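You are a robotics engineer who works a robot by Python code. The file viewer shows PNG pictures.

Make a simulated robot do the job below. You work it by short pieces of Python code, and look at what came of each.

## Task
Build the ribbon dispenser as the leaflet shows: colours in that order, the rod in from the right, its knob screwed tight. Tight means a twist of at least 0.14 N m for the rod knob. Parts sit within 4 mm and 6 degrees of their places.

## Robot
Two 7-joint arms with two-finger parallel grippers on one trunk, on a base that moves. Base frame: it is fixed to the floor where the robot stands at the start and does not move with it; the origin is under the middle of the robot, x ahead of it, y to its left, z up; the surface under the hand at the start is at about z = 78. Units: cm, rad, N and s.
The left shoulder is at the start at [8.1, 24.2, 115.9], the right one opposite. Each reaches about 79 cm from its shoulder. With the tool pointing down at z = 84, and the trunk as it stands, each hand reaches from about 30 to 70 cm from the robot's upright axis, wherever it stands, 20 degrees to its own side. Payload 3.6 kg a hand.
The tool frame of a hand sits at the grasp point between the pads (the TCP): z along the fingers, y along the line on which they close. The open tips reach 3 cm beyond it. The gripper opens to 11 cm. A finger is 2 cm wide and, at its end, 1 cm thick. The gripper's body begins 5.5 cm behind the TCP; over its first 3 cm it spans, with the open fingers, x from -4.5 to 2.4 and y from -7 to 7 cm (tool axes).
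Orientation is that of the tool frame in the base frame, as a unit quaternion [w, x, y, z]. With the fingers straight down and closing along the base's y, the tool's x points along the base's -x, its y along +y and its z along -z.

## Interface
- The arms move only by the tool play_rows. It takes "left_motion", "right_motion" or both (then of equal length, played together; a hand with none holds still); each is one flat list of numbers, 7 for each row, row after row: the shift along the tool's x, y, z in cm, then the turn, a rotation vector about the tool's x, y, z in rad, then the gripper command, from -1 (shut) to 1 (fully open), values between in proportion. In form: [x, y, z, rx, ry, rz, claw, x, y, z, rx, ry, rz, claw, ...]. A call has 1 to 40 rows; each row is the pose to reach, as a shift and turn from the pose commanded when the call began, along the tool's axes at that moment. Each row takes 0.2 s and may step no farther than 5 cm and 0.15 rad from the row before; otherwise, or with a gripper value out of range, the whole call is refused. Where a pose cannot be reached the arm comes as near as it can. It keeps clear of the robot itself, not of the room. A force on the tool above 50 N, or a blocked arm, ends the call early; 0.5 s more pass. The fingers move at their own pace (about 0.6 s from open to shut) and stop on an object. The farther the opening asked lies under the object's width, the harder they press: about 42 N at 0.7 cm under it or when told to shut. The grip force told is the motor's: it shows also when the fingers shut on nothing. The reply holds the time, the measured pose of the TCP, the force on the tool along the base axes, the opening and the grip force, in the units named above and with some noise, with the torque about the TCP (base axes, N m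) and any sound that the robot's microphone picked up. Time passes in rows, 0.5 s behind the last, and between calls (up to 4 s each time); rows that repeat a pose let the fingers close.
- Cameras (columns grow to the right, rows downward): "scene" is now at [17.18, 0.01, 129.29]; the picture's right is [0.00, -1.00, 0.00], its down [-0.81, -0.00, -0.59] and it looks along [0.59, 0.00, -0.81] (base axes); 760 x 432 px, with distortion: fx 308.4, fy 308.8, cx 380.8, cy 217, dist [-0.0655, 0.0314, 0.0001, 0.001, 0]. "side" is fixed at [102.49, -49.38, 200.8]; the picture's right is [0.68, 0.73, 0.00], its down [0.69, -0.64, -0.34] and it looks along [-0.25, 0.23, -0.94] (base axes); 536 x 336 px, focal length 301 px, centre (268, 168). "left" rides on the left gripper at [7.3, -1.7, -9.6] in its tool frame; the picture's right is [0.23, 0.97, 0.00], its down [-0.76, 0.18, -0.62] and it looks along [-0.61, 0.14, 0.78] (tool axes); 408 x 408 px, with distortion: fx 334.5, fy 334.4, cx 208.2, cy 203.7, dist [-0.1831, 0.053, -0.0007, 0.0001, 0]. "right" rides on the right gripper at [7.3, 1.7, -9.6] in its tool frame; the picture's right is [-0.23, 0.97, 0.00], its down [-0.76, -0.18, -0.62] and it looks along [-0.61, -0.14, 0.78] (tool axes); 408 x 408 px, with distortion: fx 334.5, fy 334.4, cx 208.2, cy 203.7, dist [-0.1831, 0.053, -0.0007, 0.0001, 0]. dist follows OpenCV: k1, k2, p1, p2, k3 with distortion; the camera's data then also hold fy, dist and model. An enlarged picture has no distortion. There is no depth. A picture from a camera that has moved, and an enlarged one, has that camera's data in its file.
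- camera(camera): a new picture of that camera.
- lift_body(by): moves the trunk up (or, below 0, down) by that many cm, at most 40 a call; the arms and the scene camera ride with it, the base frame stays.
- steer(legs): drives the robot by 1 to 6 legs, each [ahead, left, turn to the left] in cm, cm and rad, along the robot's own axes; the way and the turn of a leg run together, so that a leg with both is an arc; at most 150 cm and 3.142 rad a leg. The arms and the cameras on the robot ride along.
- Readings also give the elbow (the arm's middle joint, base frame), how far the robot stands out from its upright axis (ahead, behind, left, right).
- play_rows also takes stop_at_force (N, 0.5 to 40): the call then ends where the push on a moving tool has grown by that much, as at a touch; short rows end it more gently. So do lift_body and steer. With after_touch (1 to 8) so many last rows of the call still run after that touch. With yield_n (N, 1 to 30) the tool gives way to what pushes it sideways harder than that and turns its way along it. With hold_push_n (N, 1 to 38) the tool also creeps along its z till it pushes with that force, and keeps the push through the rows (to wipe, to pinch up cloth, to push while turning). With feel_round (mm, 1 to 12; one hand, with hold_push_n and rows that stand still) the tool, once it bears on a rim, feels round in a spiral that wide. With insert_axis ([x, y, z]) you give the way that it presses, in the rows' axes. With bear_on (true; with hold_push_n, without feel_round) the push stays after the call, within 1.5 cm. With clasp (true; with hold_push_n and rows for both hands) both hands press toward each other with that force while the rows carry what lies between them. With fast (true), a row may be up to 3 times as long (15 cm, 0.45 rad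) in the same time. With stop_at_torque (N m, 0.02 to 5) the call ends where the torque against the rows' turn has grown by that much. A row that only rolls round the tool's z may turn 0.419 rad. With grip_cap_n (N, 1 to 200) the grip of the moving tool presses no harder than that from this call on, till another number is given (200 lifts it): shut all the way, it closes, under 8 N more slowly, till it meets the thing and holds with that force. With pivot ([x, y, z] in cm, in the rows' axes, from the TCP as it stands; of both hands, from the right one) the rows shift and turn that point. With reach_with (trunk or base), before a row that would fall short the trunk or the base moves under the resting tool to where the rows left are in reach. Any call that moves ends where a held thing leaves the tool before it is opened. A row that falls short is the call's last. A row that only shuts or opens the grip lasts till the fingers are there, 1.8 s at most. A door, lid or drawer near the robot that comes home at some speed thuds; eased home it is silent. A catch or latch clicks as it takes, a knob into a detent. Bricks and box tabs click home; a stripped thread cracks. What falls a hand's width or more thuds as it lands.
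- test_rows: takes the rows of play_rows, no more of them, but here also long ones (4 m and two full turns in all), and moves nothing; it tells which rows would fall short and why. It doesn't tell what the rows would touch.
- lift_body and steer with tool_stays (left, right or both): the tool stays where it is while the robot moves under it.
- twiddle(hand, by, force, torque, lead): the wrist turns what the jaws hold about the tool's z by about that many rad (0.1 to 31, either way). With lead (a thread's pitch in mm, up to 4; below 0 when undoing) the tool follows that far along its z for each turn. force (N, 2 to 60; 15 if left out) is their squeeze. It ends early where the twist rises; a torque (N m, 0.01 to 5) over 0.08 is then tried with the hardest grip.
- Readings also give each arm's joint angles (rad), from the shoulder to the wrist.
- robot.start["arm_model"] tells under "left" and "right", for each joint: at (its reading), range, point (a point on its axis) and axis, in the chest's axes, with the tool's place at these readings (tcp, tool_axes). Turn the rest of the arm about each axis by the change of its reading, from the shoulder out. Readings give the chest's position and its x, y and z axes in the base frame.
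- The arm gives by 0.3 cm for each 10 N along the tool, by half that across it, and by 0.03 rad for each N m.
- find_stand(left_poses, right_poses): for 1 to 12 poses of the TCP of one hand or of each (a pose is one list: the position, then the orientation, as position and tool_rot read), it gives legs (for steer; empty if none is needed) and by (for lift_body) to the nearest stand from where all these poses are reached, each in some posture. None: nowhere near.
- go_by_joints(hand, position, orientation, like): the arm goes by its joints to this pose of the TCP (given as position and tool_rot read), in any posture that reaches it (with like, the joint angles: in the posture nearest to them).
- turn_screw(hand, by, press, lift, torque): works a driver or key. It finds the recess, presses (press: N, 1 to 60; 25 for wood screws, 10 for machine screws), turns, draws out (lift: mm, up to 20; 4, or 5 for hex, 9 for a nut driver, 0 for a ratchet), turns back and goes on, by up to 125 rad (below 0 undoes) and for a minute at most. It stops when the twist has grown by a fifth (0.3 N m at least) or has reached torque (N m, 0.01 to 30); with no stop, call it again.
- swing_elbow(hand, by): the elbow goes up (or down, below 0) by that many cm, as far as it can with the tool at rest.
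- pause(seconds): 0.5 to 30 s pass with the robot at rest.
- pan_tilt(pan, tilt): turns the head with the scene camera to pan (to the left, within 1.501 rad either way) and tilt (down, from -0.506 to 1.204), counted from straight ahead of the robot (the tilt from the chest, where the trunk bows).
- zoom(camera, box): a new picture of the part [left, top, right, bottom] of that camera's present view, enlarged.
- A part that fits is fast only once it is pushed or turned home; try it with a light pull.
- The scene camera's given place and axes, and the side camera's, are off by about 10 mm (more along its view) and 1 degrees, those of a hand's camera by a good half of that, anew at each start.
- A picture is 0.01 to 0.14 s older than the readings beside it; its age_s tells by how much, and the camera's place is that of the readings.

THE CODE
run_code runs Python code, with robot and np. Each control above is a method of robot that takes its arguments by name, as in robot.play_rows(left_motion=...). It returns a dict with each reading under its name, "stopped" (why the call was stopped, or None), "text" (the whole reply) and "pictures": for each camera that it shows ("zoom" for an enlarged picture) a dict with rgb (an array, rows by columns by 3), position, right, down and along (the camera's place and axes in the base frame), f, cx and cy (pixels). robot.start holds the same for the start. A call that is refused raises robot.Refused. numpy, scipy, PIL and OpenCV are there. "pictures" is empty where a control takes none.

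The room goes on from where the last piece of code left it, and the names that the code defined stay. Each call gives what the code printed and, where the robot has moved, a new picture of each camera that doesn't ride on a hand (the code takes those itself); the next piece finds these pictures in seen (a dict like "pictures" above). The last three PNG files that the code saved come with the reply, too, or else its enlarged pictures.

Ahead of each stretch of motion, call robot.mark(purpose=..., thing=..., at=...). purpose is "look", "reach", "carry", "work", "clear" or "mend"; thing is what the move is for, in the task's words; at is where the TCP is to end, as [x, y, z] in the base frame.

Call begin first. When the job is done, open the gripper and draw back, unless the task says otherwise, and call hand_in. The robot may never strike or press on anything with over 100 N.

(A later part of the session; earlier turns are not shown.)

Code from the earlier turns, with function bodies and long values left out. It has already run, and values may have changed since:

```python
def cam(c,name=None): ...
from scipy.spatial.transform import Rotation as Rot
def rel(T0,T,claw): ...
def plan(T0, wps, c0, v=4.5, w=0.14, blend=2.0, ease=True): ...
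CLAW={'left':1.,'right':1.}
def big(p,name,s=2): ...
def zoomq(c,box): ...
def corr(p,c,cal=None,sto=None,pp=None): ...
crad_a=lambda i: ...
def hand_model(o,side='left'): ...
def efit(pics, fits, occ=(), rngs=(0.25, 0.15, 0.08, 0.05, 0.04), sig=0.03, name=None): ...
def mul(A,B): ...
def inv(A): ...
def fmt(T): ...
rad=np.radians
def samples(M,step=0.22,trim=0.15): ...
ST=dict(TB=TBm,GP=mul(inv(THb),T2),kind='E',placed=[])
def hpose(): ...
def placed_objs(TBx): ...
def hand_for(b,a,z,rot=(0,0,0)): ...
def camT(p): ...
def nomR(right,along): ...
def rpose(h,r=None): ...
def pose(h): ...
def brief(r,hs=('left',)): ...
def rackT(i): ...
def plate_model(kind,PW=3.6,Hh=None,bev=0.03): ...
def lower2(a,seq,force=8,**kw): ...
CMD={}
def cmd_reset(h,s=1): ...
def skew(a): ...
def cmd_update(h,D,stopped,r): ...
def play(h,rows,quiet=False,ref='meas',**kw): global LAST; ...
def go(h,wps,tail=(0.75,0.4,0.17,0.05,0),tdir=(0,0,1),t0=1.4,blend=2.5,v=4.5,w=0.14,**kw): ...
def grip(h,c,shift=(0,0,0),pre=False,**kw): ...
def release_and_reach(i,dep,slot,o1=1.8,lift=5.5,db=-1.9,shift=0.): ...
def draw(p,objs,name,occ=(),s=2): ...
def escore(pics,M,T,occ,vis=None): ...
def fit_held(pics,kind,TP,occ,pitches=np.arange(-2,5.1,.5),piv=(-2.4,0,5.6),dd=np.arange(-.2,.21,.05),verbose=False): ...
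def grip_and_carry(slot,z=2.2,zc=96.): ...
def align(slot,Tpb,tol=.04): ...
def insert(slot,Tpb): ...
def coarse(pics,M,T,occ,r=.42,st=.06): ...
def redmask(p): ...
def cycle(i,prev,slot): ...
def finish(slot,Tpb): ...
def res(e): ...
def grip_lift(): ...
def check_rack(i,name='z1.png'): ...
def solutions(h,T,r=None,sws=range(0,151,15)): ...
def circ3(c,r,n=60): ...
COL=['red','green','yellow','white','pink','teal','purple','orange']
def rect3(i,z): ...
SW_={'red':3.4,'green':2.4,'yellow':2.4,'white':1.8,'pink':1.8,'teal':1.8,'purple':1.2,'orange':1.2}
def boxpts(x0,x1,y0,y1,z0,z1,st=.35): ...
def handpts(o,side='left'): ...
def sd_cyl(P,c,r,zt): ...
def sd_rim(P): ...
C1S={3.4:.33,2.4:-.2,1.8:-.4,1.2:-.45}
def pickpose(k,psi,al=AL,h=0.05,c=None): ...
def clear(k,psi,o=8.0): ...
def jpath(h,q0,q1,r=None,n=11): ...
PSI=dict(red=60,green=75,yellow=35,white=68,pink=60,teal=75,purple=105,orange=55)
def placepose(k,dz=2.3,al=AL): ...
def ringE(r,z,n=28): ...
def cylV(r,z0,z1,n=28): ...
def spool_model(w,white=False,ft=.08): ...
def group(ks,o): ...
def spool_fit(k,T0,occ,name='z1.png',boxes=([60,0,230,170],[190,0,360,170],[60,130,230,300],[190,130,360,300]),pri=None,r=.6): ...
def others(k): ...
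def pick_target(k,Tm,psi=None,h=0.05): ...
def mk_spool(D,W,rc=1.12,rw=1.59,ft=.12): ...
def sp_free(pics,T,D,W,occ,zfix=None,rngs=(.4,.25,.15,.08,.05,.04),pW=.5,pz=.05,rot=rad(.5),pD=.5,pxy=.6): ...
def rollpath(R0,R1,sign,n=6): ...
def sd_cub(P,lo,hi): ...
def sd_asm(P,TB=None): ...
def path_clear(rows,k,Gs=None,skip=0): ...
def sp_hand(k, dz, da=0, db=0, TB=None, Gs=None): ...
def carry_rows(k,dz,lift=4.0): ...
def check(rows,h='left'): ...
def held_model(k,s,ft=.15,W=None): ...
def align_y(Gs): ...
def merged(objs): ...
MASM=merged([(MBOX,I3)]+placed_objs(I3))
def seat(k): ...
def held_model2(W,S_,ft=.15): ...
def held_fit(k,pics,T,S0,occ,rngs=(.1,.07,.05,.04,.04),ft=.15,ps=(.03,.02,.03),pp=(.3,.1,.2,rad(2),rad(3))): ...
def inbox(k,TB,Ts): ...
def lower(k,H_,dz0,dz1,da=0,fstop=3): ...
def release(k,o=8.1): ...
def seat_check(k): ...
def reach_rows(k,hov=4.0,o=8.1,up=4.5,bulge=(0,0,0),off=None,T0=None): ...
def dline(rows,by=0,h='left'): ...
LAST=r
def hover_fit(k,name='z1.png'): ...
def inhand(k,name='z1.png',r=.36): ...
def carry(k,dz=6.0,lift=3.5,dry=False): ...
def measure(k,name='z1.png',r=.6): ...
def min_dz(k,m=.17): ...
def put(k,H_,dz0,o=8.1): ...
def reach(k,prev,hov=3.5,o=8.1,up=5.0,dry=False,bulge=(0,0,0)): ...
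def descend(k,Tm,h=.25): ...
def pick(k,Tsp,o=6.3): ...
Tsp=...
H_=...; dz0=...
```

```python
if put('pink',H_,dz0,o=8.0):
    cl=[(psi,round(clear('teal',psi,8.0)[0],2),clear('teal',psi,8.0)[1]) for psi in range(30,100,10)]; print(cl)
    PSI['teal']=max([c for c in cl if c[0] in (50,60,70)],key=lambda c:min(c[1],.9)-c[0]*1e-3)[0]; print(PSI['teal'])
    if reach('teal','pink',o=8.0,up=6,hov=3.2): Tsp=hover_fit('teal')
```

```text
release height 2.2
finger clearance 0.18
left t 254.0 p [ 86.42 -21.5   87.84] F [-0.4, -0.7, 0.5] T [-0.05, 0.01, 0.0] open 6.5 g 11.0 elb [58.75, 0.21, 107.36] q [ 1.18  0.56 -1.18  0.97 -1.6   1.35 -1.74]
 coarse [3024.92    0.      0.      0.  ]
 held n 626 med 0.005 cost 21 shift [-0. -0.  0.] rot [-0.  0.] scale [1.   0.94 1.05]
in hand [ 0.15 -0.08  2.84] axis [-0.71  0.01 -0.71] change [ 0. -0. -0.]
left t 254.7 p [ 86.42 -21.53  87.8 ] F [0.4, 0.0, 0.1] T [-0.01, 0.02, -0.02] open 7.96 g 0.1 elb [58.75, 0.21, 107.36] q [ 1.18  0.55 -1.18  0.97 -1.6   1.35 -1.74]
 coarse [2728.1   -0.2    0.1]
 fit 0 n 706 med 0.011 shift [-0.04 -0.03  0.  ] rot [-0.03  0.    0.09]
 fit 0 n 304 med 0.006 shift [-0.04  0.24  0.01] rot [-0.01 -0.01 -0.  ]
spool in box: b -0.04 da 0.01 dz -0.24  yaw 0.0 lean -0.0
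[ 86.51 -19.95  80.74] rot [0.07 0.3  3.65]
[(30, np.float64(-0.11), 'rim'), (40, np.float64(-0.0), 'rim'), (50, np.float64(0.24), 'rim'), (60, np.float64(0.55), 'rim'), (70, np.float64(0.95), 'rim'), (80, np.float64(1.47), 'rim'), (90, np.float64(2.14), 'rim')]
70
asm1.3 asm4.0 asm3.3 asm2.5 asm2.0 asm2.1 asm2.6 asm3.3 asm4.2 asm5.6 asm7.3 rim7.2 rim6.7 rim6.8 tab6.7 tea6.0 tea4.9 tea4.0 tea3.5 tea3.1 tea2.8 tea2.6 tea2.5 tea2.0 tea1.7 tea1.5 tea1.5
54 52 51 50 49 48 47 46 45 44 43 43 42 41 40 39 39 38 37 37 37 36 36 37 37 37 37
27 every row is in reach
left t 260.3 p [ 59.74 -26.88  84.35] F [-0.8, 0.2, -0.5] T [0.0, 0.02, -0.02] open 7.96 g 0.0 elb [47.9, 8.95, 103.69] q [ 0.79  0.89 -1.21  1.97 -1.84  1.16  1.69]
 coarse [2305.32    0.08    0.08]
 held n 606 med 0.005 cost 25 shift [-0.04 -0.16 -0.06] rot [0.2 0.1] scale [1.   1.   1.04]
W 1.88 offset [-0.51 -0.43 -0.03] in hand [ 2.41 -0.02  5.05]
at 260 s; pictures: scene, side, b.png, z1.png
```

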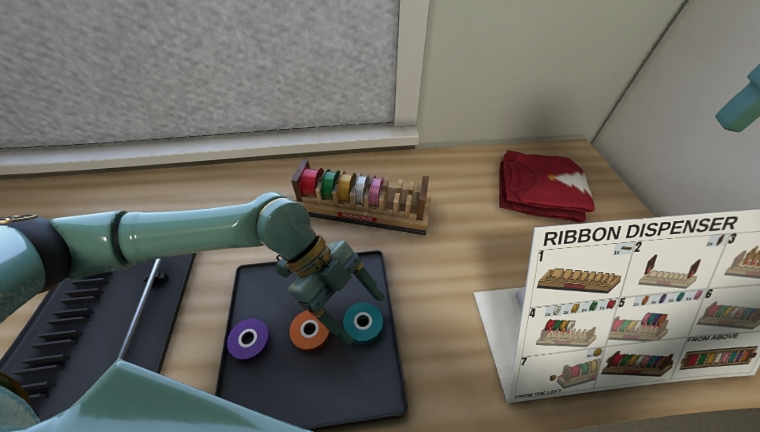

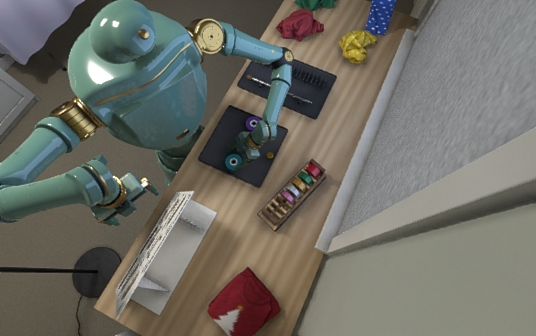

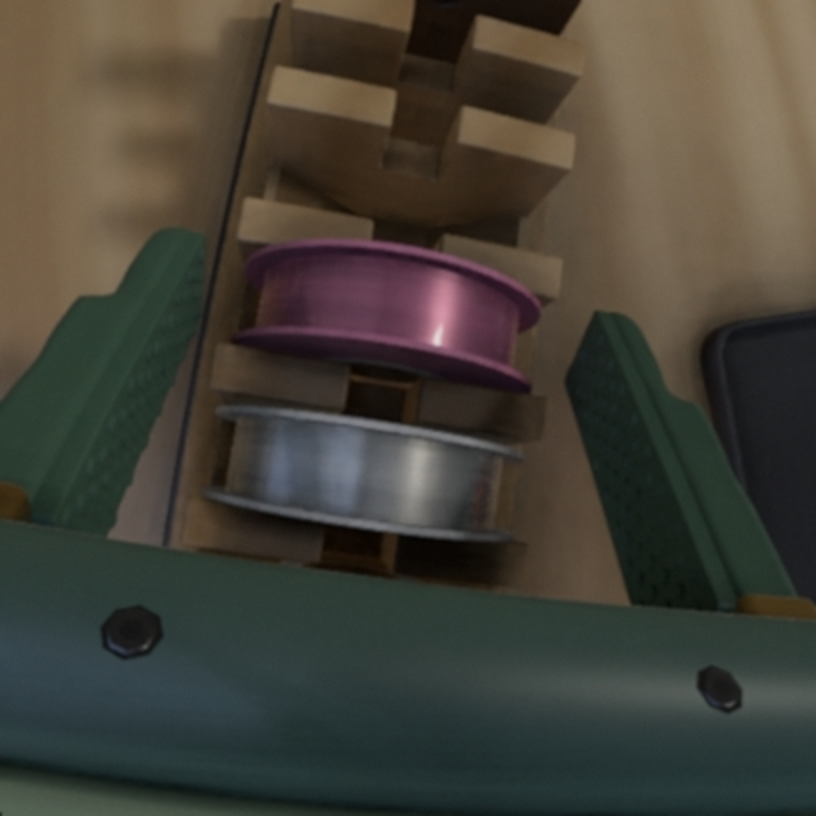

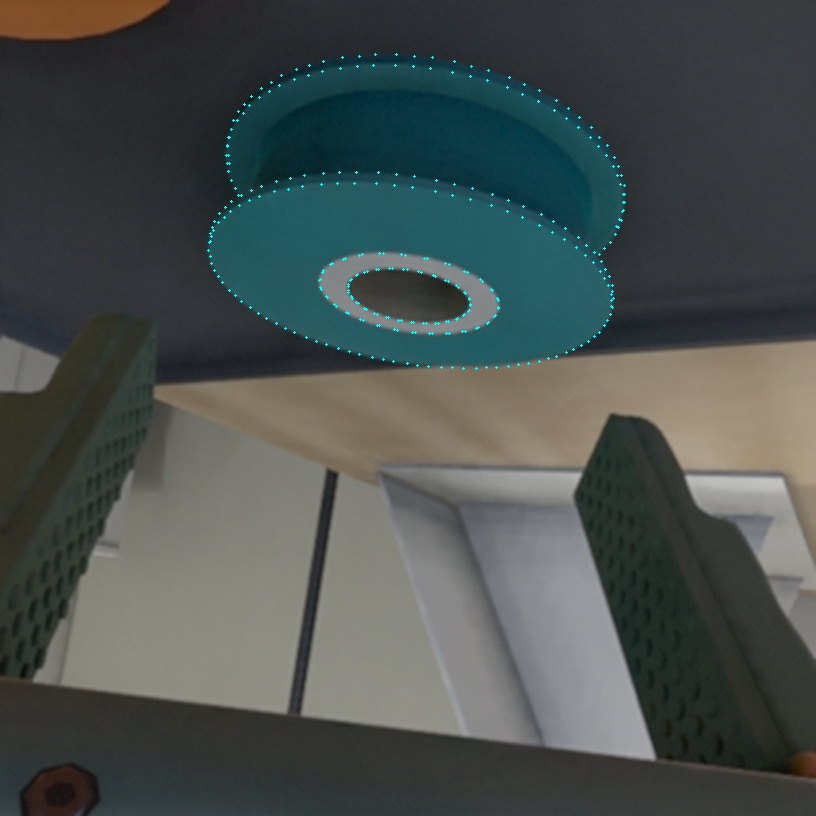

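```python
if pick('teal',Tsp) and carry('teal',lift=4.5): H_,dz0=measure('teal')
```

```text
left t 262.3 p [ 59.66 -26.97  81.12] F [-1.5, -0.5, 0.6] T [-0.01, 0.01, 0.03] open 7.95 g 0.0 elb [47.45, 8.21, 102.68] q [ 0.74  0.86 -1.23  1.89 -1.84  1.12  1.63]
left to go 0.00
left t 262.8 p [ 59.7  -26.97  81.17] F [-0.1, 0.7, -0.5] T [0.0, -0.01, 0.03] open 6.54 g 11.2 elb [47.7, 8.36, 102.52] q [ 0.75  0.86 -1.23  1.89 -1.84  1.12  1.63]
 coarse [3195.55    0.     -0.      0.  ]
 held n 649 med 0.007 cost 28 shift [ 0.08  0.   -0.03] rot [0.1 0.1] scale [1.   0.94 1.05]
in hand [ 0.15 -0.08  2.86] axis [-0.71  0.   -0.71] change [-0.04  0.    0.08]
tab0.2 tab0.9 rim2.1 rim4.3 rim5.0 tab5.4 tab5.7 tab5.9 rim6.2 rim6.3 rim6.4 rim6.5 rim6.6 rim6.7 asm5.7 asm4.2 asm3.3 asm2.6 asm1.7 asm1.4 asm1.3 asm1.4 asm1.5 asm1.5 asm1.5 asm1.2 asm1.1 asm1.0
39 38 37 36 37 37 38 39 39 40 41 42 43 44 45 46 47 48 49 50 51 52 52 53 53 53 53 53
28 every row is in reach
left t 268.8 p [ 86.73 -24.75  91.76] F [-0.1, -0.1, -0.3] T [0.02, 0.01, 0.0] open 6.53 g 10.1 elb [59.72, -0.1, 108.86] q [ 1.25  0.54 -1.2   1.07 -1.62  1.33 -1.58]
 coarse [3334.54    0.      0.      0.  ]
 held n 653 med 0.007 cost 26 shift [-0.  0. -0.] rot [0. 0.] scale [1.   0.94 1.06]
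in hand [ 0.15 -0.08  2.86] axis [-0.71  0.   -0.71] change [0. 0. 0.]
 coarse [2435.46    0.1    -0.  ]
 fit 0 n 559 med 0.011 shift [-0.03 -0.08 -0.06] rot [-0.36  0.15  0.05]
TB [ 86.25 -20.16  80.75] rot [-0.26  0.44  3.61]
spool in box: b -0.03 da -0.03 dz 6.01  yaw 0.1 lean 0.5
at 269 s; pictures: scene, side, a.png, z1.png
```

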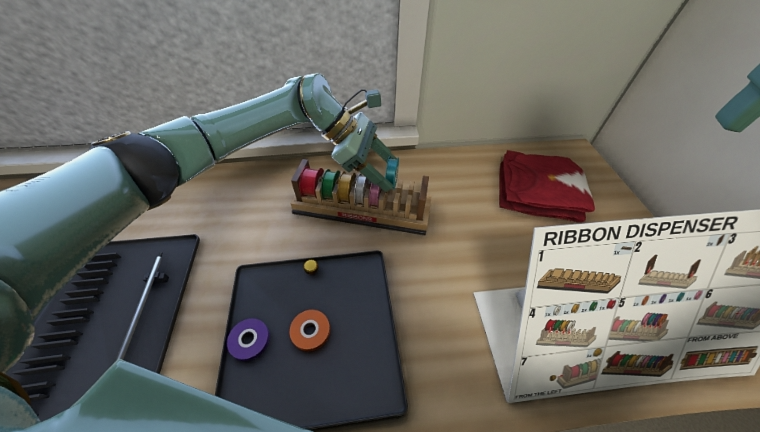

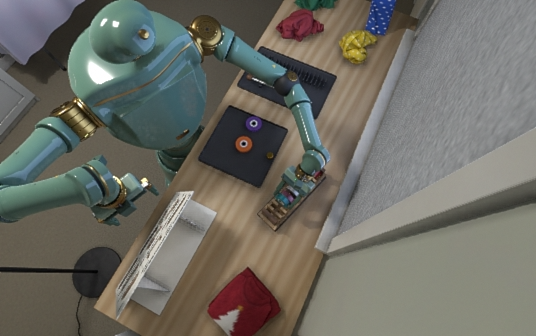

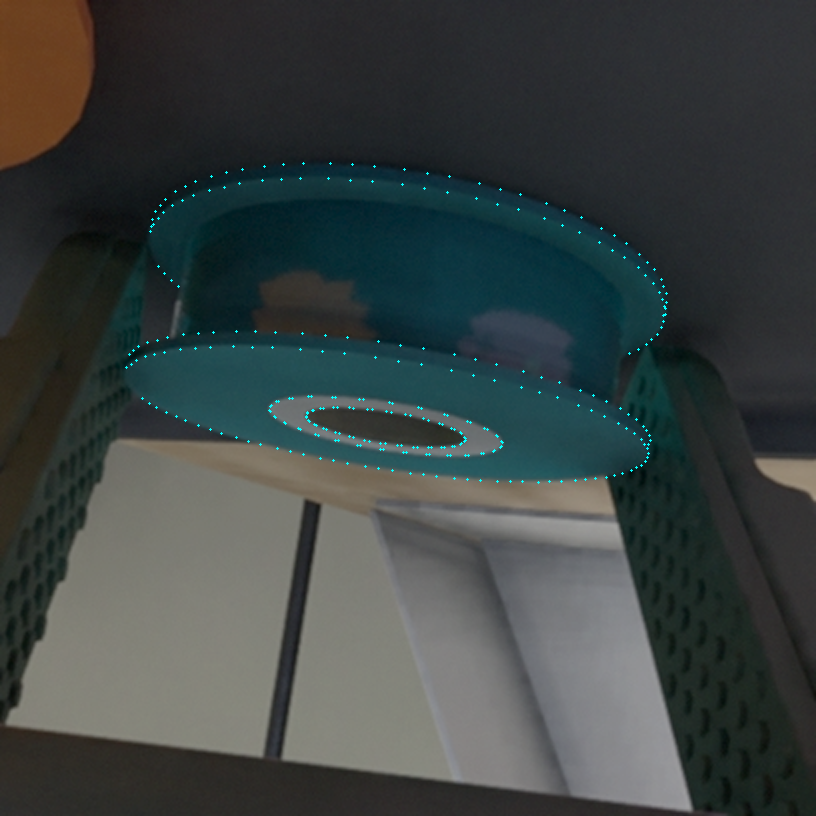

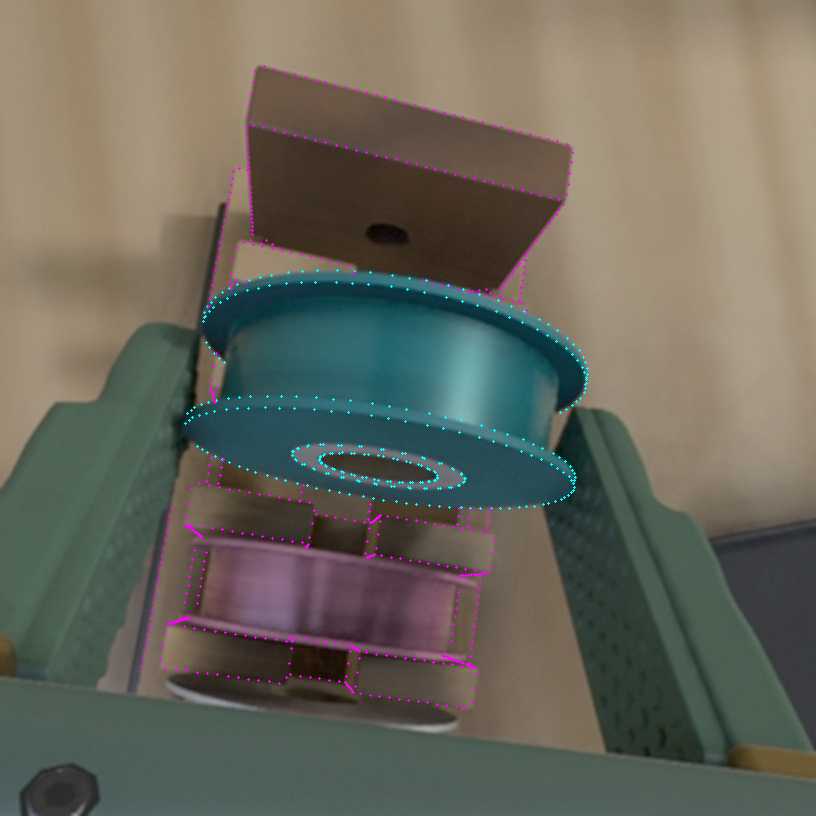

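```python
put('teal',H_,dz0,o=7.9)
print([(psi,round(clear('purple',psi,7.7)[0],2),clear('purple',psi,7.7)[1]) for psi in range(50,130,8)])
for psi in (75,90,105):
    print(psi); solutions('left',pickpose('purple',psi),sws=(60,75,90,105))
```

```text
release height 2.2
finger clearance 0.19
left t 271.3 p [ 86.82 -24.84  87.97] F [0.2, 0.2, -0.1] T [-0.05, 0.02, 0.0] open 6.53 g 10.4 elb [59.45, -1.4, 107.15] q [ 1.19  0.5  -1.19  0.98 -1.6   1.3  -1.67]
 coarse [2623.86   -2.      0.04    0.2 ]
 held n 644 med 0.006 cost 28 shift [ 0.16  0.   -0.04] rot [0.  0.3] scale [1.   0.94 1.06]
in hand [-0.11 -0.07  3.12] axis [-0.69  0.   -0.73] change [-0.26  0.    0.26]
moved in grip
[(50, np.float64(-0.28), 'rim'), (58, np.float64(-0.3), 'rim'), (66, np.float64(-0.28), 'rim'), (74, np.float64(-0.15), 'rim'), (82, np.float64(0.1), 'rim'), (90, np.float64(0.45), 'rim'), (98, np.float64(0.86), 'rim'), (106, np.float64(1.31), 'rim'), (114, np.float64(1.56), 'rim'), (122, np.float64(1.1), 'rim')]
75
60 [ 0.45  1.46 -1.16  2.    2.33 -0.89 -1.64] 0.51 [ 39.  18. 115.]
60 [ 0.45  1.46 -1.16  2.   -1.28  0.89  1.03] 0.51 [ 39.  18. 115.]
75 [-0.29  1.29 -0.28  2.    2.2  -1.14 -1.44] 0.51 [ 34.  17. 111.]
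75 [-0.29  1.29 -0.28  2.   -1.57  1.14  1.08] 0.51 [ 34.  17. 111.]
90 [-0.38  1.08 -0.04  2.    2.13 -1.42 -1.29] 0.51 [ 31.  15. 106.]
90 [-0.38  1.08 -0.04  2.   -1.82  1.42  1.04] 0.51 [ 31.  15. 106.]
105 [-0.37  0.87  0.1   2.    2.11 -1.71 -1.15] 0.51 [ 28.  11. 102.]
105 [-0.37  0.87  0.1   2.   -2.07  1.71  0.95] 0.51 [ 28.  11. 102.]
90
60 [-0.63  1.41 -0.11  2.07  2.22 -0.73 -1.54] 0.44 [ 34.  18. 114.]
60 [-0.63  1.41 -0.11  2.07 -1.29  0.73  1.23] 0.44 [ 34.  18. 114.]
75 [-0.65  1.19  0.06  2.07  2.09 -0.98 -1.34] 0.44 [ 30.  16. 110.]
75 [-0.65  1.19  0.06  2.07 -1.58  0.98  1.27] 0.44 [ 30.  16. 110.]
90 [-0.6   0.98  0.16  2.07  2.03 -1.26 -1.21] 0.44 [ 26.  13. 106.]
90 [-0.6   0.98  0.16  2.07 -1.82  1.26  1.24] 0.44 [ 26.  13. 106.]
105 [-0.53  0.76  0.25  2.07  2.01 -1.55 -1.09] 0.44 [ 24.   9. 102.]
105 [-0.53  0.76  0.25  2.07 -2.05  1.55  1.14] 0.44 [ 24.   9. 102.]
105
60 [-0.94  1.28  0.17  2.15  2.04 -0.55 -1.38] 0.21 [ 30.  17. 114.]
60 [-0.94  1.28  0.17  2.15 -1.38  0.55  1.48] 0.21 [ 30.  17. 114.]
75 [-0.84  1.06  0.21  2.15  1.92 -0.82 -1.21] 0.31 [ 25.  15. 110.]
75 [-0.84  1.06  0.21  2.15 -1.65  0.82  1.5 ] 0.31 [ 25.  15. 110.]
90 [-0.75  0.85  0.27  2.15  1.88 -1.1  -1.1 ] 0.36 [ 22.  11. 106.]
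90 [-0.75  0.85  0.27  2.15 -1.86  1.1   1.44] 0.36 [ 22.  11. 106.]
105 [-0.66  0.64  0.35  2.15  1.88 -1.4  -1.01] 0.36 [ 19.   7. 102.]
105 [-0.66  0.64  0.35  2.15 -2.06  1.4   1.33] 0.36 [ 19.   7. 102.]
at 271 s; pictures: scene, side, b.png
```

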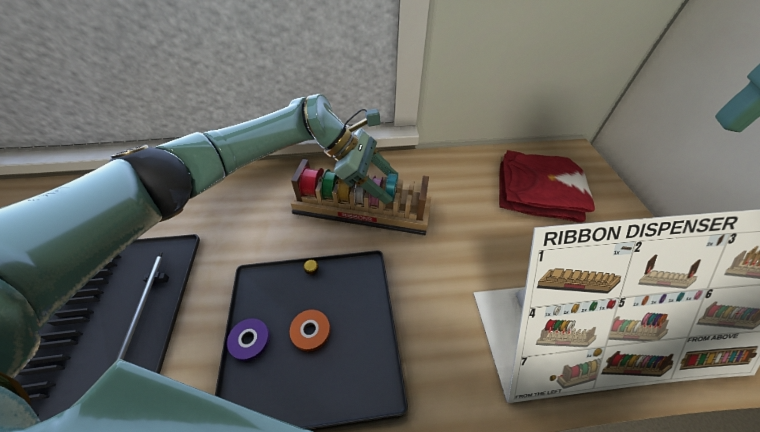

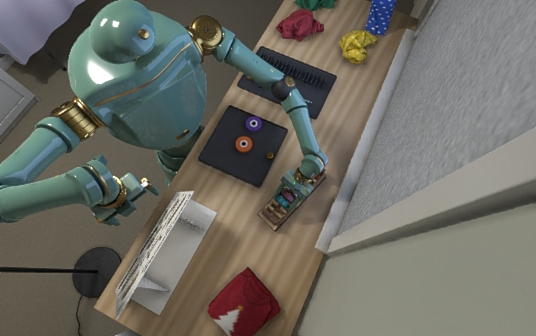

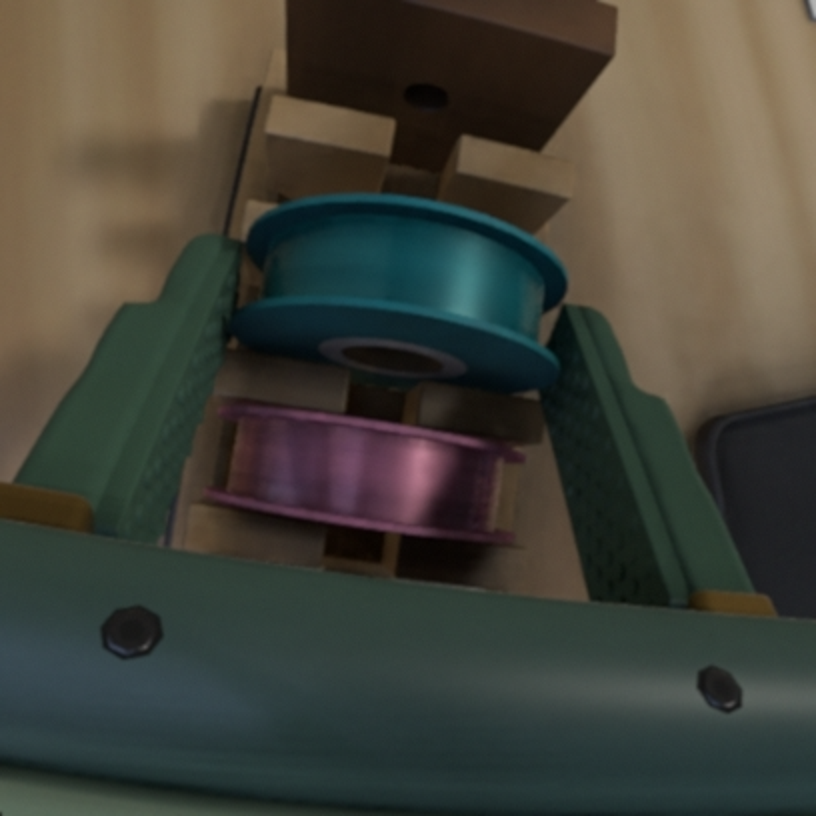

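```python
release('teal',7.9); seat_check('teal'); big(cam('left'),'b.png',2)
PSI['purple']=94
reach('purple','teal',o=7.8,up=6,hov=3.0,dry=True)
```

```text
left t 272.3 p [ 86.67 -24.75  87.94] F [0.5, 0.3, -0.2] T [-0.01, -0.02, 0.0] open 7.91 g 0.0 elb [59.47, -1.52, 107.0] q [ 1.19  0.5  -1.19  0.97 -1.6   1.3  -1.67]
 coarse [2151.44   -0.2     0.1 ]
 fit 0 n 585 med 0.009 shift [-0.03  0.05  0.06] rot [ 0.44 -0.24 -0.01]
 fit 0 n 247 med 0.010 shift [-0.02  0.07  0.05] rot [ 1.62  0.18 -0.  ]
spool in box: b -0.02 da 0.05 dz -0.07  yaw -0.2 lean 1.6
[ 86.39 -19.98  80.77] rot [0.18 0.21 3.6 ]
asm1.2 asm3.9 asm3.3 asm2.5 asm2.3 asm2.6 asm3.5 asm4.5 asm5.6 asm7.3 kno7.7 kno6.8 kno6.4 kno5.9 kno5.7 kno6.5 tab6.4 pur5.9 pur4.6 pur4.2 pur3.8 pur3.5 pur3.2 pur3.0 pur2.9 pur2.3 pur2.0 pur1.9 pur1.8
54 52 51 49 48 46 45 43 42 41 40 38 37 36 35 35 34 33 33 32 32 32 32 32 32 32 33 33 33
29 left hand would fall short: row 25, 26, 27, 28, 29 (row 25: joint 7 at its end (1 is at the shoulder); short by 0.2 cm and 1.85 rad; another posture of the arm reaches the last pose; with reach_with the robot looks for a place from which the rows are in reach)
at 272 s; pictures: scene, side, b.png
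```

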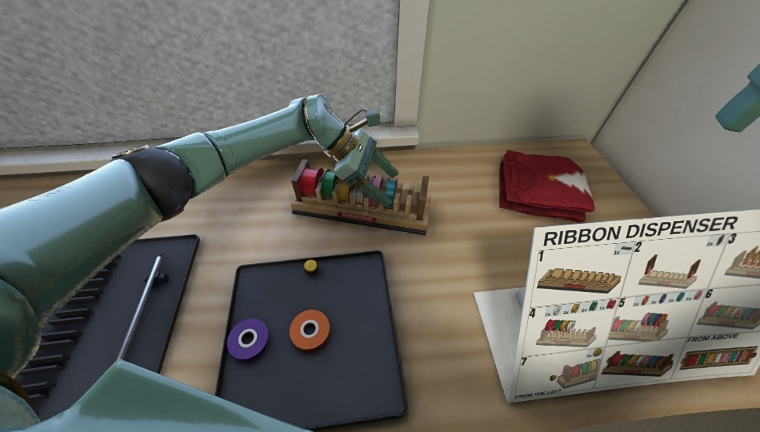

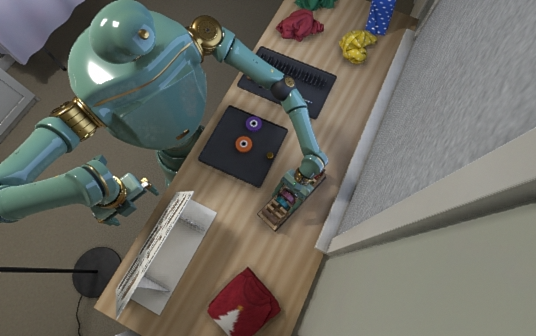

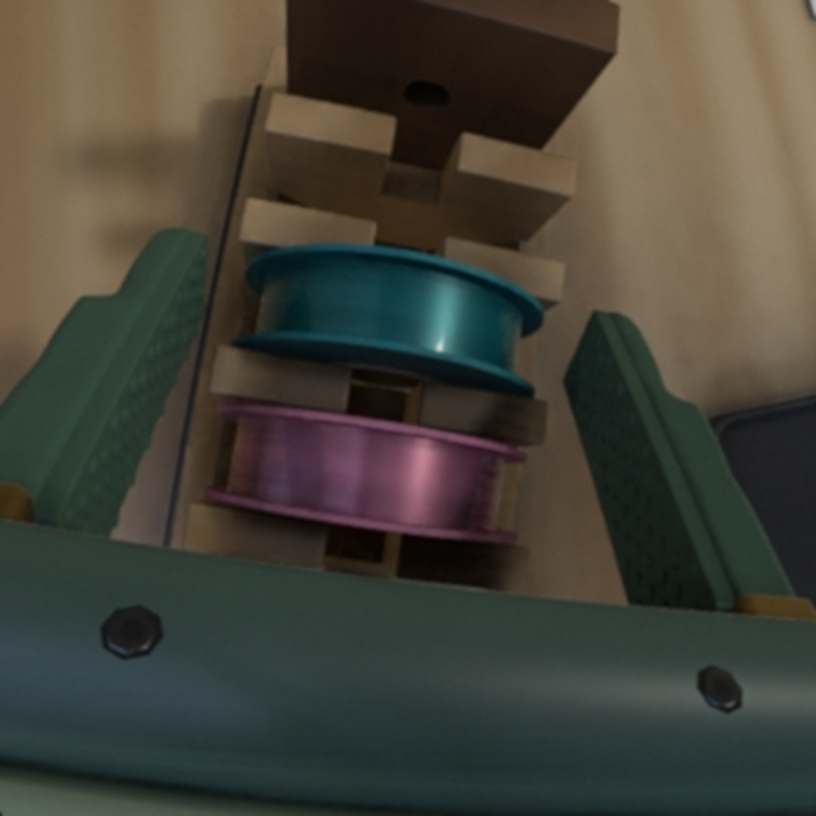

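```python
for psi in (86,90,94,100,106):
    for bl in ((0,0,0),(0,-4,0),(0,4,0)):
        PSI['purple']=psi; rows=reach_rows('purple',hov=3.0,o=7.7,up=6,bulge=bl); print(psi,bl,end=' '); check(rows)
```

```text
86 (0, 0, 0) 28 every row is in reach
86 (0, -4, 0) 28 every row is in reach
86 (0, 4, 0) 28 every row is in reach
90 (0, 0, 0) 29 every row is in reach
90 (0, -4, 0) 29 every row is in reach
90 (0, 4, 0) 29 every row is in reach
94 (0, 0, 0) 29 left hand would fall short: row 25, 26, 27, 28, 29 (row 25: joint 7 at its end (1 is at the shoulder); short by 0.2 cm and 1.85 rad; another posture of the arm reaches the last pose; with reach_with the robot looks for a place from which the rows are in reach)
94 (0, -4, 0) 29 left hand would fall short: row 25, 26, 27, 28, 29 (row 25: joint 7 at its end (1 is at the shoulder); short by 0.2 cm and 1.833 rad; another posture of the arm reaches the last pose; with reach_with the robot looks for a place from which the rows are in reach)
94 (0, 4, 0) 29 left hand would fall short: row 25, 26, 27, 28, 29 (row 25: joint 3, 7 at its end (1 is at the shoulder); short by 0.3 cm and 1.885 rad; another posture of the arm reaches the last pose; with reach_with the robot looks for a place from which the rows are in reach)
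100 (0, 0, 0) 29 left hand would fall short: row 24, 25, 26, 27, 28, 29 (row 24: joint 1, 7 at its end (1 is at the shoulder); short by 0.5 cm and 1.693 rad; another posture of the arm reaches the last pose; with reach_with the robot looks for a place from which the rows are in reach)
100 (0, -4, 0) 29 left hand would fall short: row 24, 25, 26, 27, 28, 29 (row 24: joint 7 at its end (1 is at the shoulder); short by 0.4 cm and 1.676 rad; another posture of the arm reaches the last pose; with reach_with the robot looks for a place from which the rows are in reach)
100 (0, 4, 0) 29 left hand would fall short: row 24, 25, 26, 27, 28, 29 (row 24: joint 3, 7 at its end (1 is at the shoulder); short by 0.5 cm and 1.728 rad; another posture of the arm reaches the last pose; with reach_with the robot looks for a place from which the rows are in reach)
106 (0, 0, 0) 30 left hand would fall short: row 24 (row 24: joint 3, 7 at its end (1 is at the shoulder); short by 0.6 cm and 1.553 rad; another posture of the arm reaches the last pose; with reach_with the robot looks for a place from which the rows are in reach)
106 (0, -4, 0) 30 left hand would fall short: row 24, 25, 26, 27, 28, 29 (row 24: joint 7 at its end (1 is at the shoulder); short by 0.6 cm and 1.553 rad; another posture of the arm reaches the last pose; with reach_with the robot looks for a place from which the rows are in reach)
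106 (0, 4, 0) 30 left hand would fall short: row 24, 25, 26, 27, 28, 29, 30 (row 24: joint 1, 7 at its end (1 is at the shoulder); short by 0.6 cm and 1.606 rad; another posture of the arm reaches the last pose; with reach_with the robot looks for a place from which the rows are in reach)
at 272 s; pictures: scene, side
```

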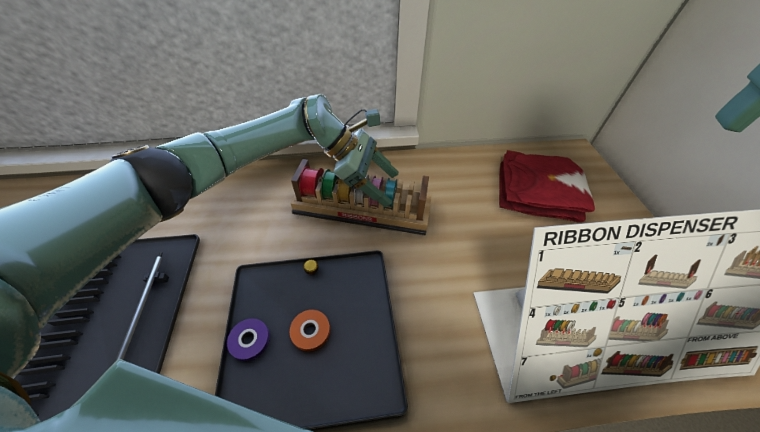

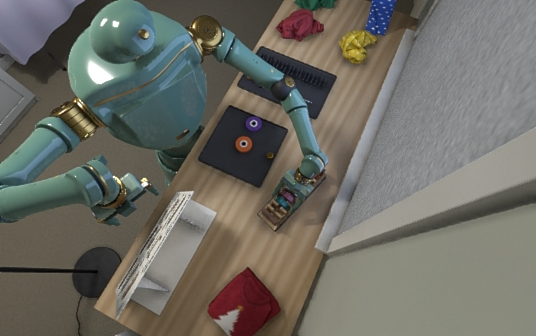

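```python
def flat(T0,rows):
    out=[]; prev=np.zeros(3)
    for p,R,c in rows:
        x=np.array(rel(T0,(p,R),c)); v=x[3:6]; n=np.linalg.norm(v)
        if n>1e-6:
            v2=v*(1-2*np.pi/n)
            if np.linalg.norm(v2-prev)<np.linalg.norm(v-prev): x[3:6]=v2
        prev=x[3:6]; out+=list(map(float,x))
    return out
PSI['purple']=90; OFF=np.array([-.5,-.35,0])
if reach('purple','teal',o=7.7,up=6,hov=3.0): Tsp=hover_fit('purple')
```

```text
asm1.2 asm3.9 asm3.3 asm2.5 asm2.3 asm2.6 asm3.5 asm4.5 asm5.5 asm7.2 kno7.8 kno6.8 kno6.5 kno6.0 kno5.7 kno6.4 tab6.4 pur6.0 pur4.7 pur4.2 pur3.9 pur3.5 pur3.2 pur3.0 pur2.9 pur2.3 pur2.0 pur1.9 pur1.8
54 52 51 49 48 46 45 44 42 41 40 39 38 37 36 35 34 34 33 33 33 32 32 32 32 33 33 33 33
29 every row is in reach
left t 278.4 p [51.2  -8.12 84.17] F [-0.5, -0.5, -0.1] T [0.01, 0.01, 0.01] open 7.69 g 0.1 elb [35.79, 18.04, 118.23] q [ 0.49  1.59 -1.28  2.13 -1.06  0.62  1.18]
 coarse [2265.9     0.24    0.08]
 held n 591 med 0.005 cost 22 shift [ 0.03 -0.07  0.01] rot [0.1 0.2] scale [1.   1.   1.07]
W 1.28 offset [-0.23 -0.38  0.01] in hand [2.48 0.05 5.11]
at 278 s; pictures: scene, side, z1.png
```

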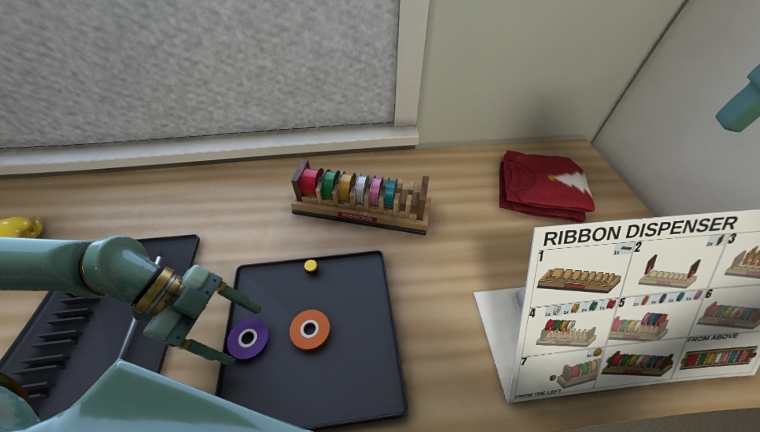

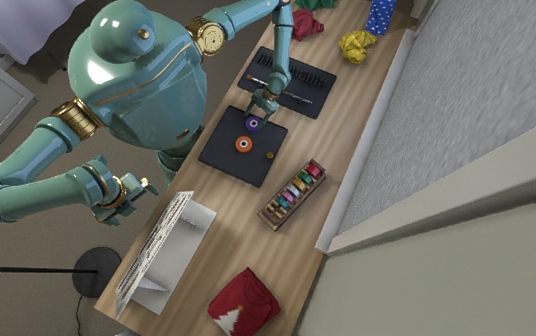

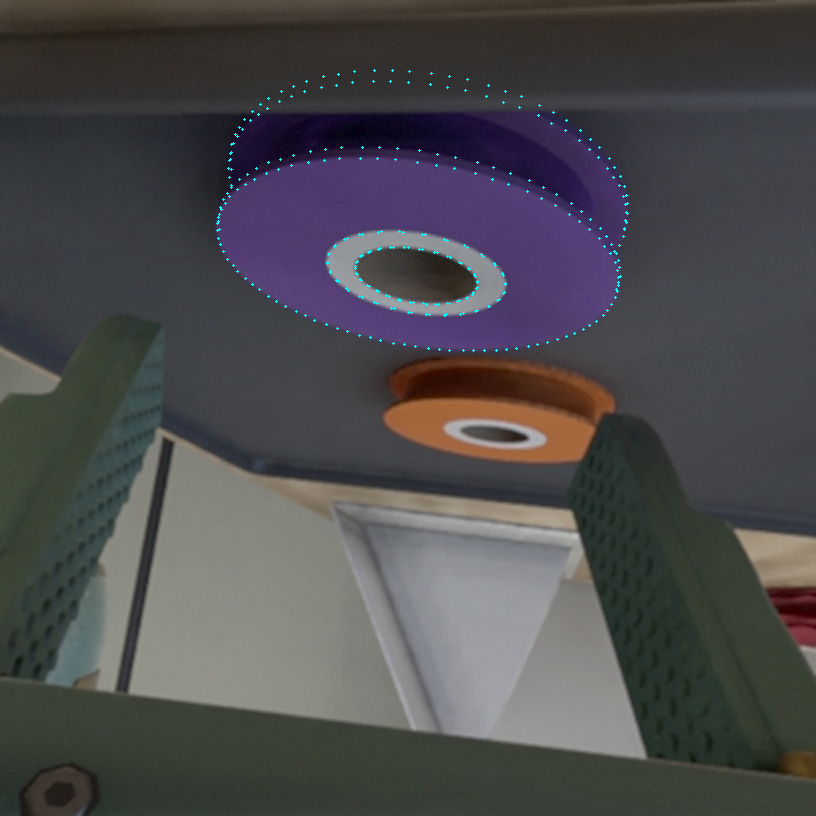

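```python
C1S[1.2]=-.1; descend.__defaults__=(.15,)
if pick('purple',Tsp) and carry('purple',dz=6.3,lift=4.0): H_,dz0=measure('purple')
```

```text
left t 280.3 p [51.3  -8.5  81.26] F [0.8, -0.7, 1.0] T [-0.03, -0.06, -0.02] open 7.69 g 0.1 elb [36.48, 17.52, 115.92] q [ 0.46  1.51 -1.3   2.06 -1.09  0.6   1.18]
left to go 0.01
left t 281.1 p [51.31 -8.5  81.25] F [-0.4, 0.3, 1.7] T [0.0, -0.05, 0.0] open 6.55 g 12.1 elb [36.48, 17.52, 115.92] q [ 0.46  1.51 -1.3   2.06 -1.09  0.6   1.18]
 coarse [2784.63    0.     -0.      0.  ]
 held n 579 med 0.005 cost 24 shift [ 0.17  0.   -0.03] rot [ 0.3 -0.5] scale [1.   0.95 1.08]
in hand [ 0.49 -0.08  2.91] axis [-0.71 -0.   -0.71] change [-0.1   0.    0.14]
tab0.2 rim0.5 rim1.8 rim4.0 ora4.2 ora4.4 ora4.5 ora4.7 ora5.0 ora5.5 kno5.8 kno5.3 kno5.7 kno6.2 kno6.8 rim7.1 asm7.1 asm5.5 asm4.2 asm3.3 asm2.3 asm1.6 asm1.0 asm0.6 asm1.3 asm1.6 asm1.6 asm1.5 asm1.4 asm1.3
35 35 33 32 32 32 33 33 34 34 35 36 37 38 39 40 41 43 44 45 47 48 50 51 52 53 53 53 53 53
30 every row is in reach
at 281 s; pictures: scene, side, a.png
```

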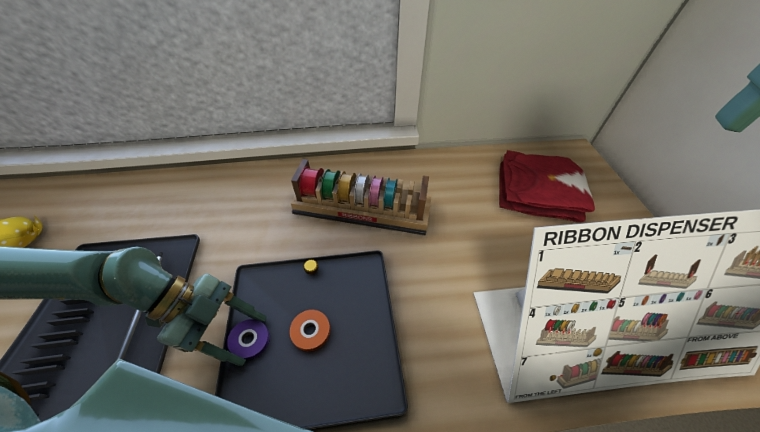

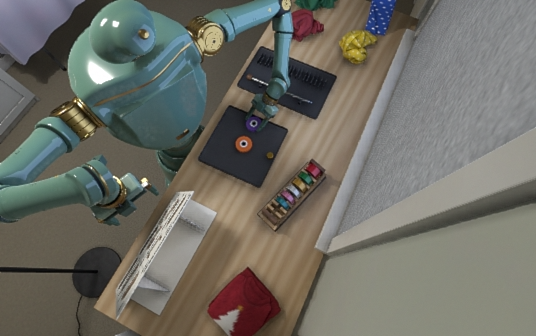

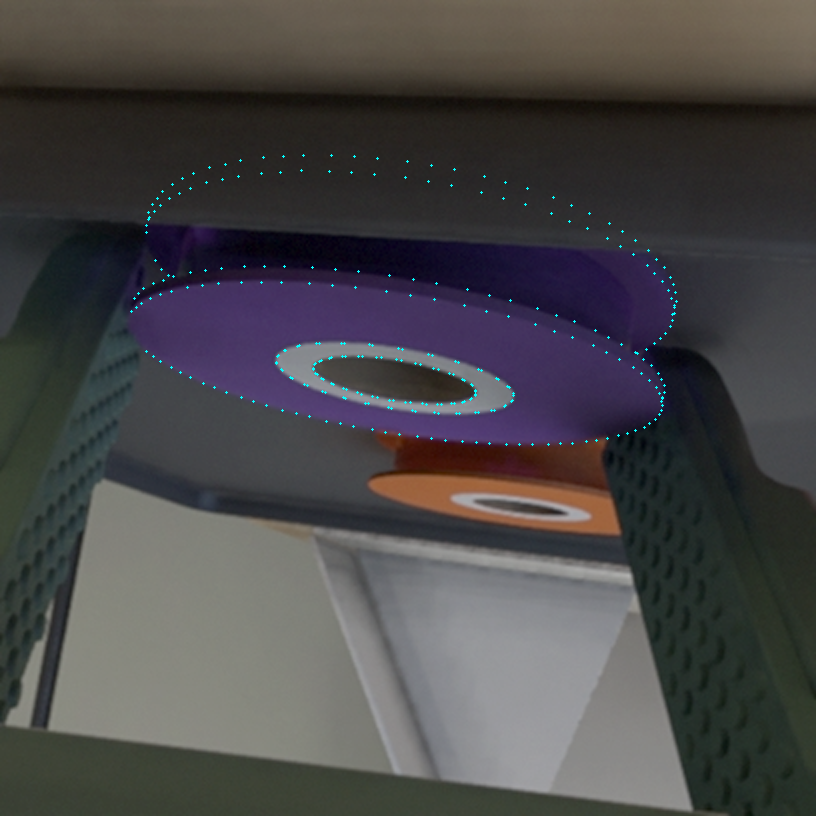

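```python
def carry_rows(k,dz,lift=4.0,top=2.4):
    T0=CMD['left']; c=CLAW['left']; pe,Re=sp_hand(k,dz); fR,tw,an=rollpath(T0[1],Re,1); p1=T0[0]+[0,0,lift]; wps=[(p1,T0[1],c)]; pe2=pe+[0,0,top]
    for s in np.linspace(0,1,7)[1:]:
        p=p1+(pe2-p1)*s; p[2]=p1[2]+(pe2[2]-p1[2])*(1-(1-s)**2.2); wps.append((p,fR(s),c))
    rows=[(T0[0]+[0,0,.25],T0[1],c),(T0[0]+[0,0,.9],T0[1],c)]
    rows+=plan((rows[-1][0],T0[1]),wps+[(pe+[0,0,.8],Re,c)],c,v=3.5,w=.145,blend=3.0)+[(pe+[0,0,z],Re,c) for z in (.3,.07,0)]
    return rows
if carry('purple',dz=6.3,lift=4.0): H_,dz0=measure('purple')
```

```text
tab0.2 rim0.5 rim1.8 rim4.1 ora4.4 ora4.7 ora5.0 ora5.3 ora5.7 ora6.3 kno6.5 kno6.3 kno6.7 kno7.3 kno7.9 rim8.3 asm7.5 asm6.1 asm5.1 asm4.2 asm3.3 asm2.7 asm2.2 asm1.9 asm1.8 asm1.6 asm1.6 asm1.4 asm1.3
35 35 33 32 32 32 32 33 33 34 35 36 36 37 39 40 41 42 44 45 46 48 49 51 52 53 53 53 53
29 every row is in reach
left t 287.2 p [ 86.68 -27.41  91.73] F [-0.1, -0.3, -0.5] T [-0.04, 0.01, 0.0] open 6.54 g 11.8 elb [60.02, -1.71, 108.1] q [ 1.23  0.5  -1.18  1.08 -1.65  1.3  -1.52]
 coarse [3141.08    0.      0.      0.  ]
 held n 631 med 0.007 cost 25 shift [-0. -0. -0.] rot [-0.   0.1] scale [1.   0.95 1.08]
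in hand [ 0.5  -0.08  2.91] axis [-0.71 -0.   -0.71] change [ 0.01 -0.   -0.  ]
 coarse [2160.91   -0.2     0.1 ]
 fit 0 n 547 med 0.008 shift [ 0.05  0.04 -0.03] rot [ 0.77  0.21 -0.12]
TB [ 86.47 -19.98  80.67] rot [0.5  0.67 3.49]
spool in box: b -0.23 da 0.01 dz 6.31  yaw 0.4 lean -1.0
at 287 s; pictures: scene, side, z1.png
```

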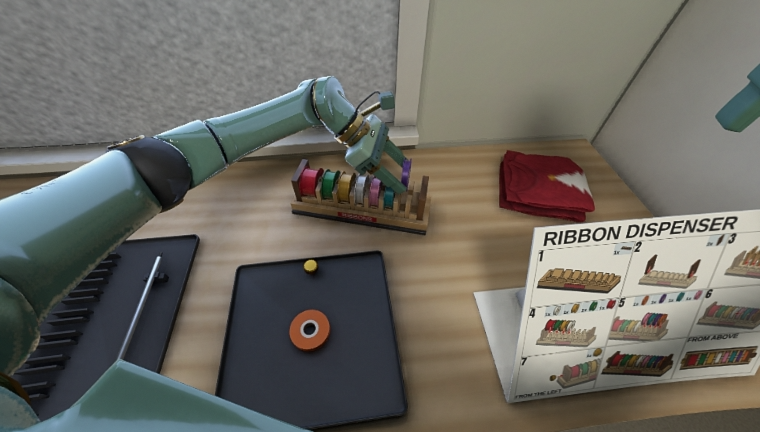

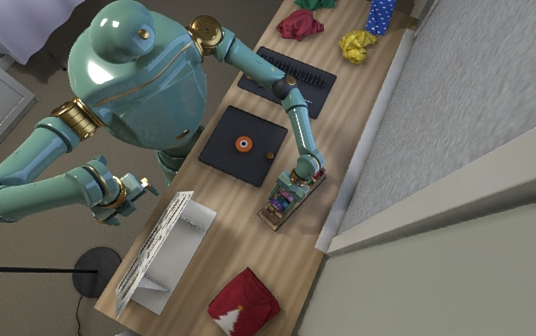

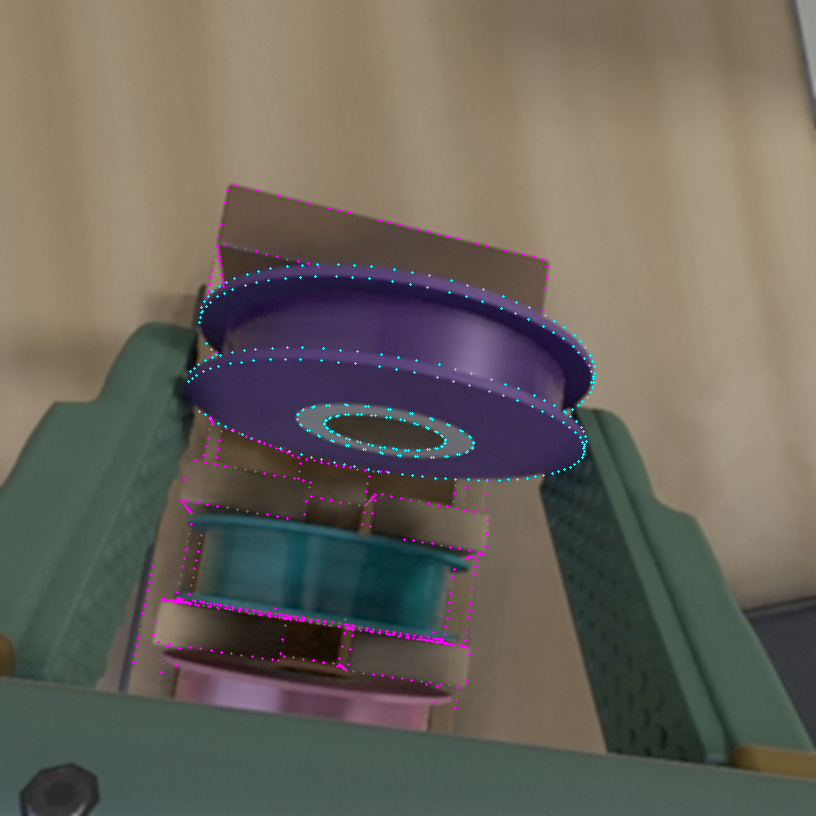

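```python
RB=Rot.from_rotvec(rad([0.05,0.3,3.6])).as_matrix()
def refit(k):
    H_=pose('left'); Ts=mul(H_,ST['GS']); o=LAST['left_opening']; Mh=held_model2(SW_[k],np.array([1,(o+.06)/7,1+.1/SW_[k]])); occ=[(hand_model(o),H_),(Mh,Ts)]
    pics=[corr(zoomq('left',b),'left') for b in ([110,40,210,140],[190,40,290,140],[100,110,200,210],[200,110,300,210],[90,180,200,290],[180,180,290,290])]
    TB=ST['TBs']; c=np.array([0,crad_a(COL.index(k)),4.5]); TB=(TB[0]+TB[1]@c-RB@c,RB); oth=[(held_model2(SW_[j],np.array([1,1,1+.1/SW_[j]])),mul(TB,seat(j))) for j in ST['sp']]
    TB,=efit(pics,[(MASM,TB,[.3,.3,.3,rad(.02),rad(.02),rad(.05)])],occ=occ+oth,rngs=(.1,.06,.04,.04)); print(fmt(TB)); ST['TBs']=TB
    return H_,inbox(k,TB,Ts)
H_,dz0=refit('purple')
put('purple',H_,dz0,o=8.0)
```

```text
fit 0 n 552 med 0.016 shift [-0.02 -0.   -0.  ] rot [-0.01  0.    0.03]
 fit 0 n 551 med 0.016 shift [-0.02 -0.01 -0.  ] rot [-0.01  0.    0.05]
[ 86.46 -20.02  80.59] rot [0.04 0.3  3.65]
spool in box: b -0.18 da -0.03 dz 6.31  yaw 0.2 lean -0.6
release height 2.75
finger clearance 0.19
left t 289.5 p [ 87.01 -27.46  88.44] F [0.3, -0.9, 1.8] T [-0.04, -0.02, 0.02] open 6.54 g 12.1 elb [60.01, -2.97, 107.08] q [ 1.2   0.45 -1.18  0.97 -1.64  1.28 -1.61]
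 coarse [3180.97    0.      0.      0.  ]
 held n 632 med 0.008 cost 32 shift [-0.02 -0.    0.  ] rot [0.  0.1] scale [1.   0.95 1.08]
in hand [ 0.51 -0.08  2.89] axis [-0.71 -0.   -0.7 ] change [ 0.01 -0.   -0.02]
moved in grip
at 289 s; pictures: scene, side, b.png
```

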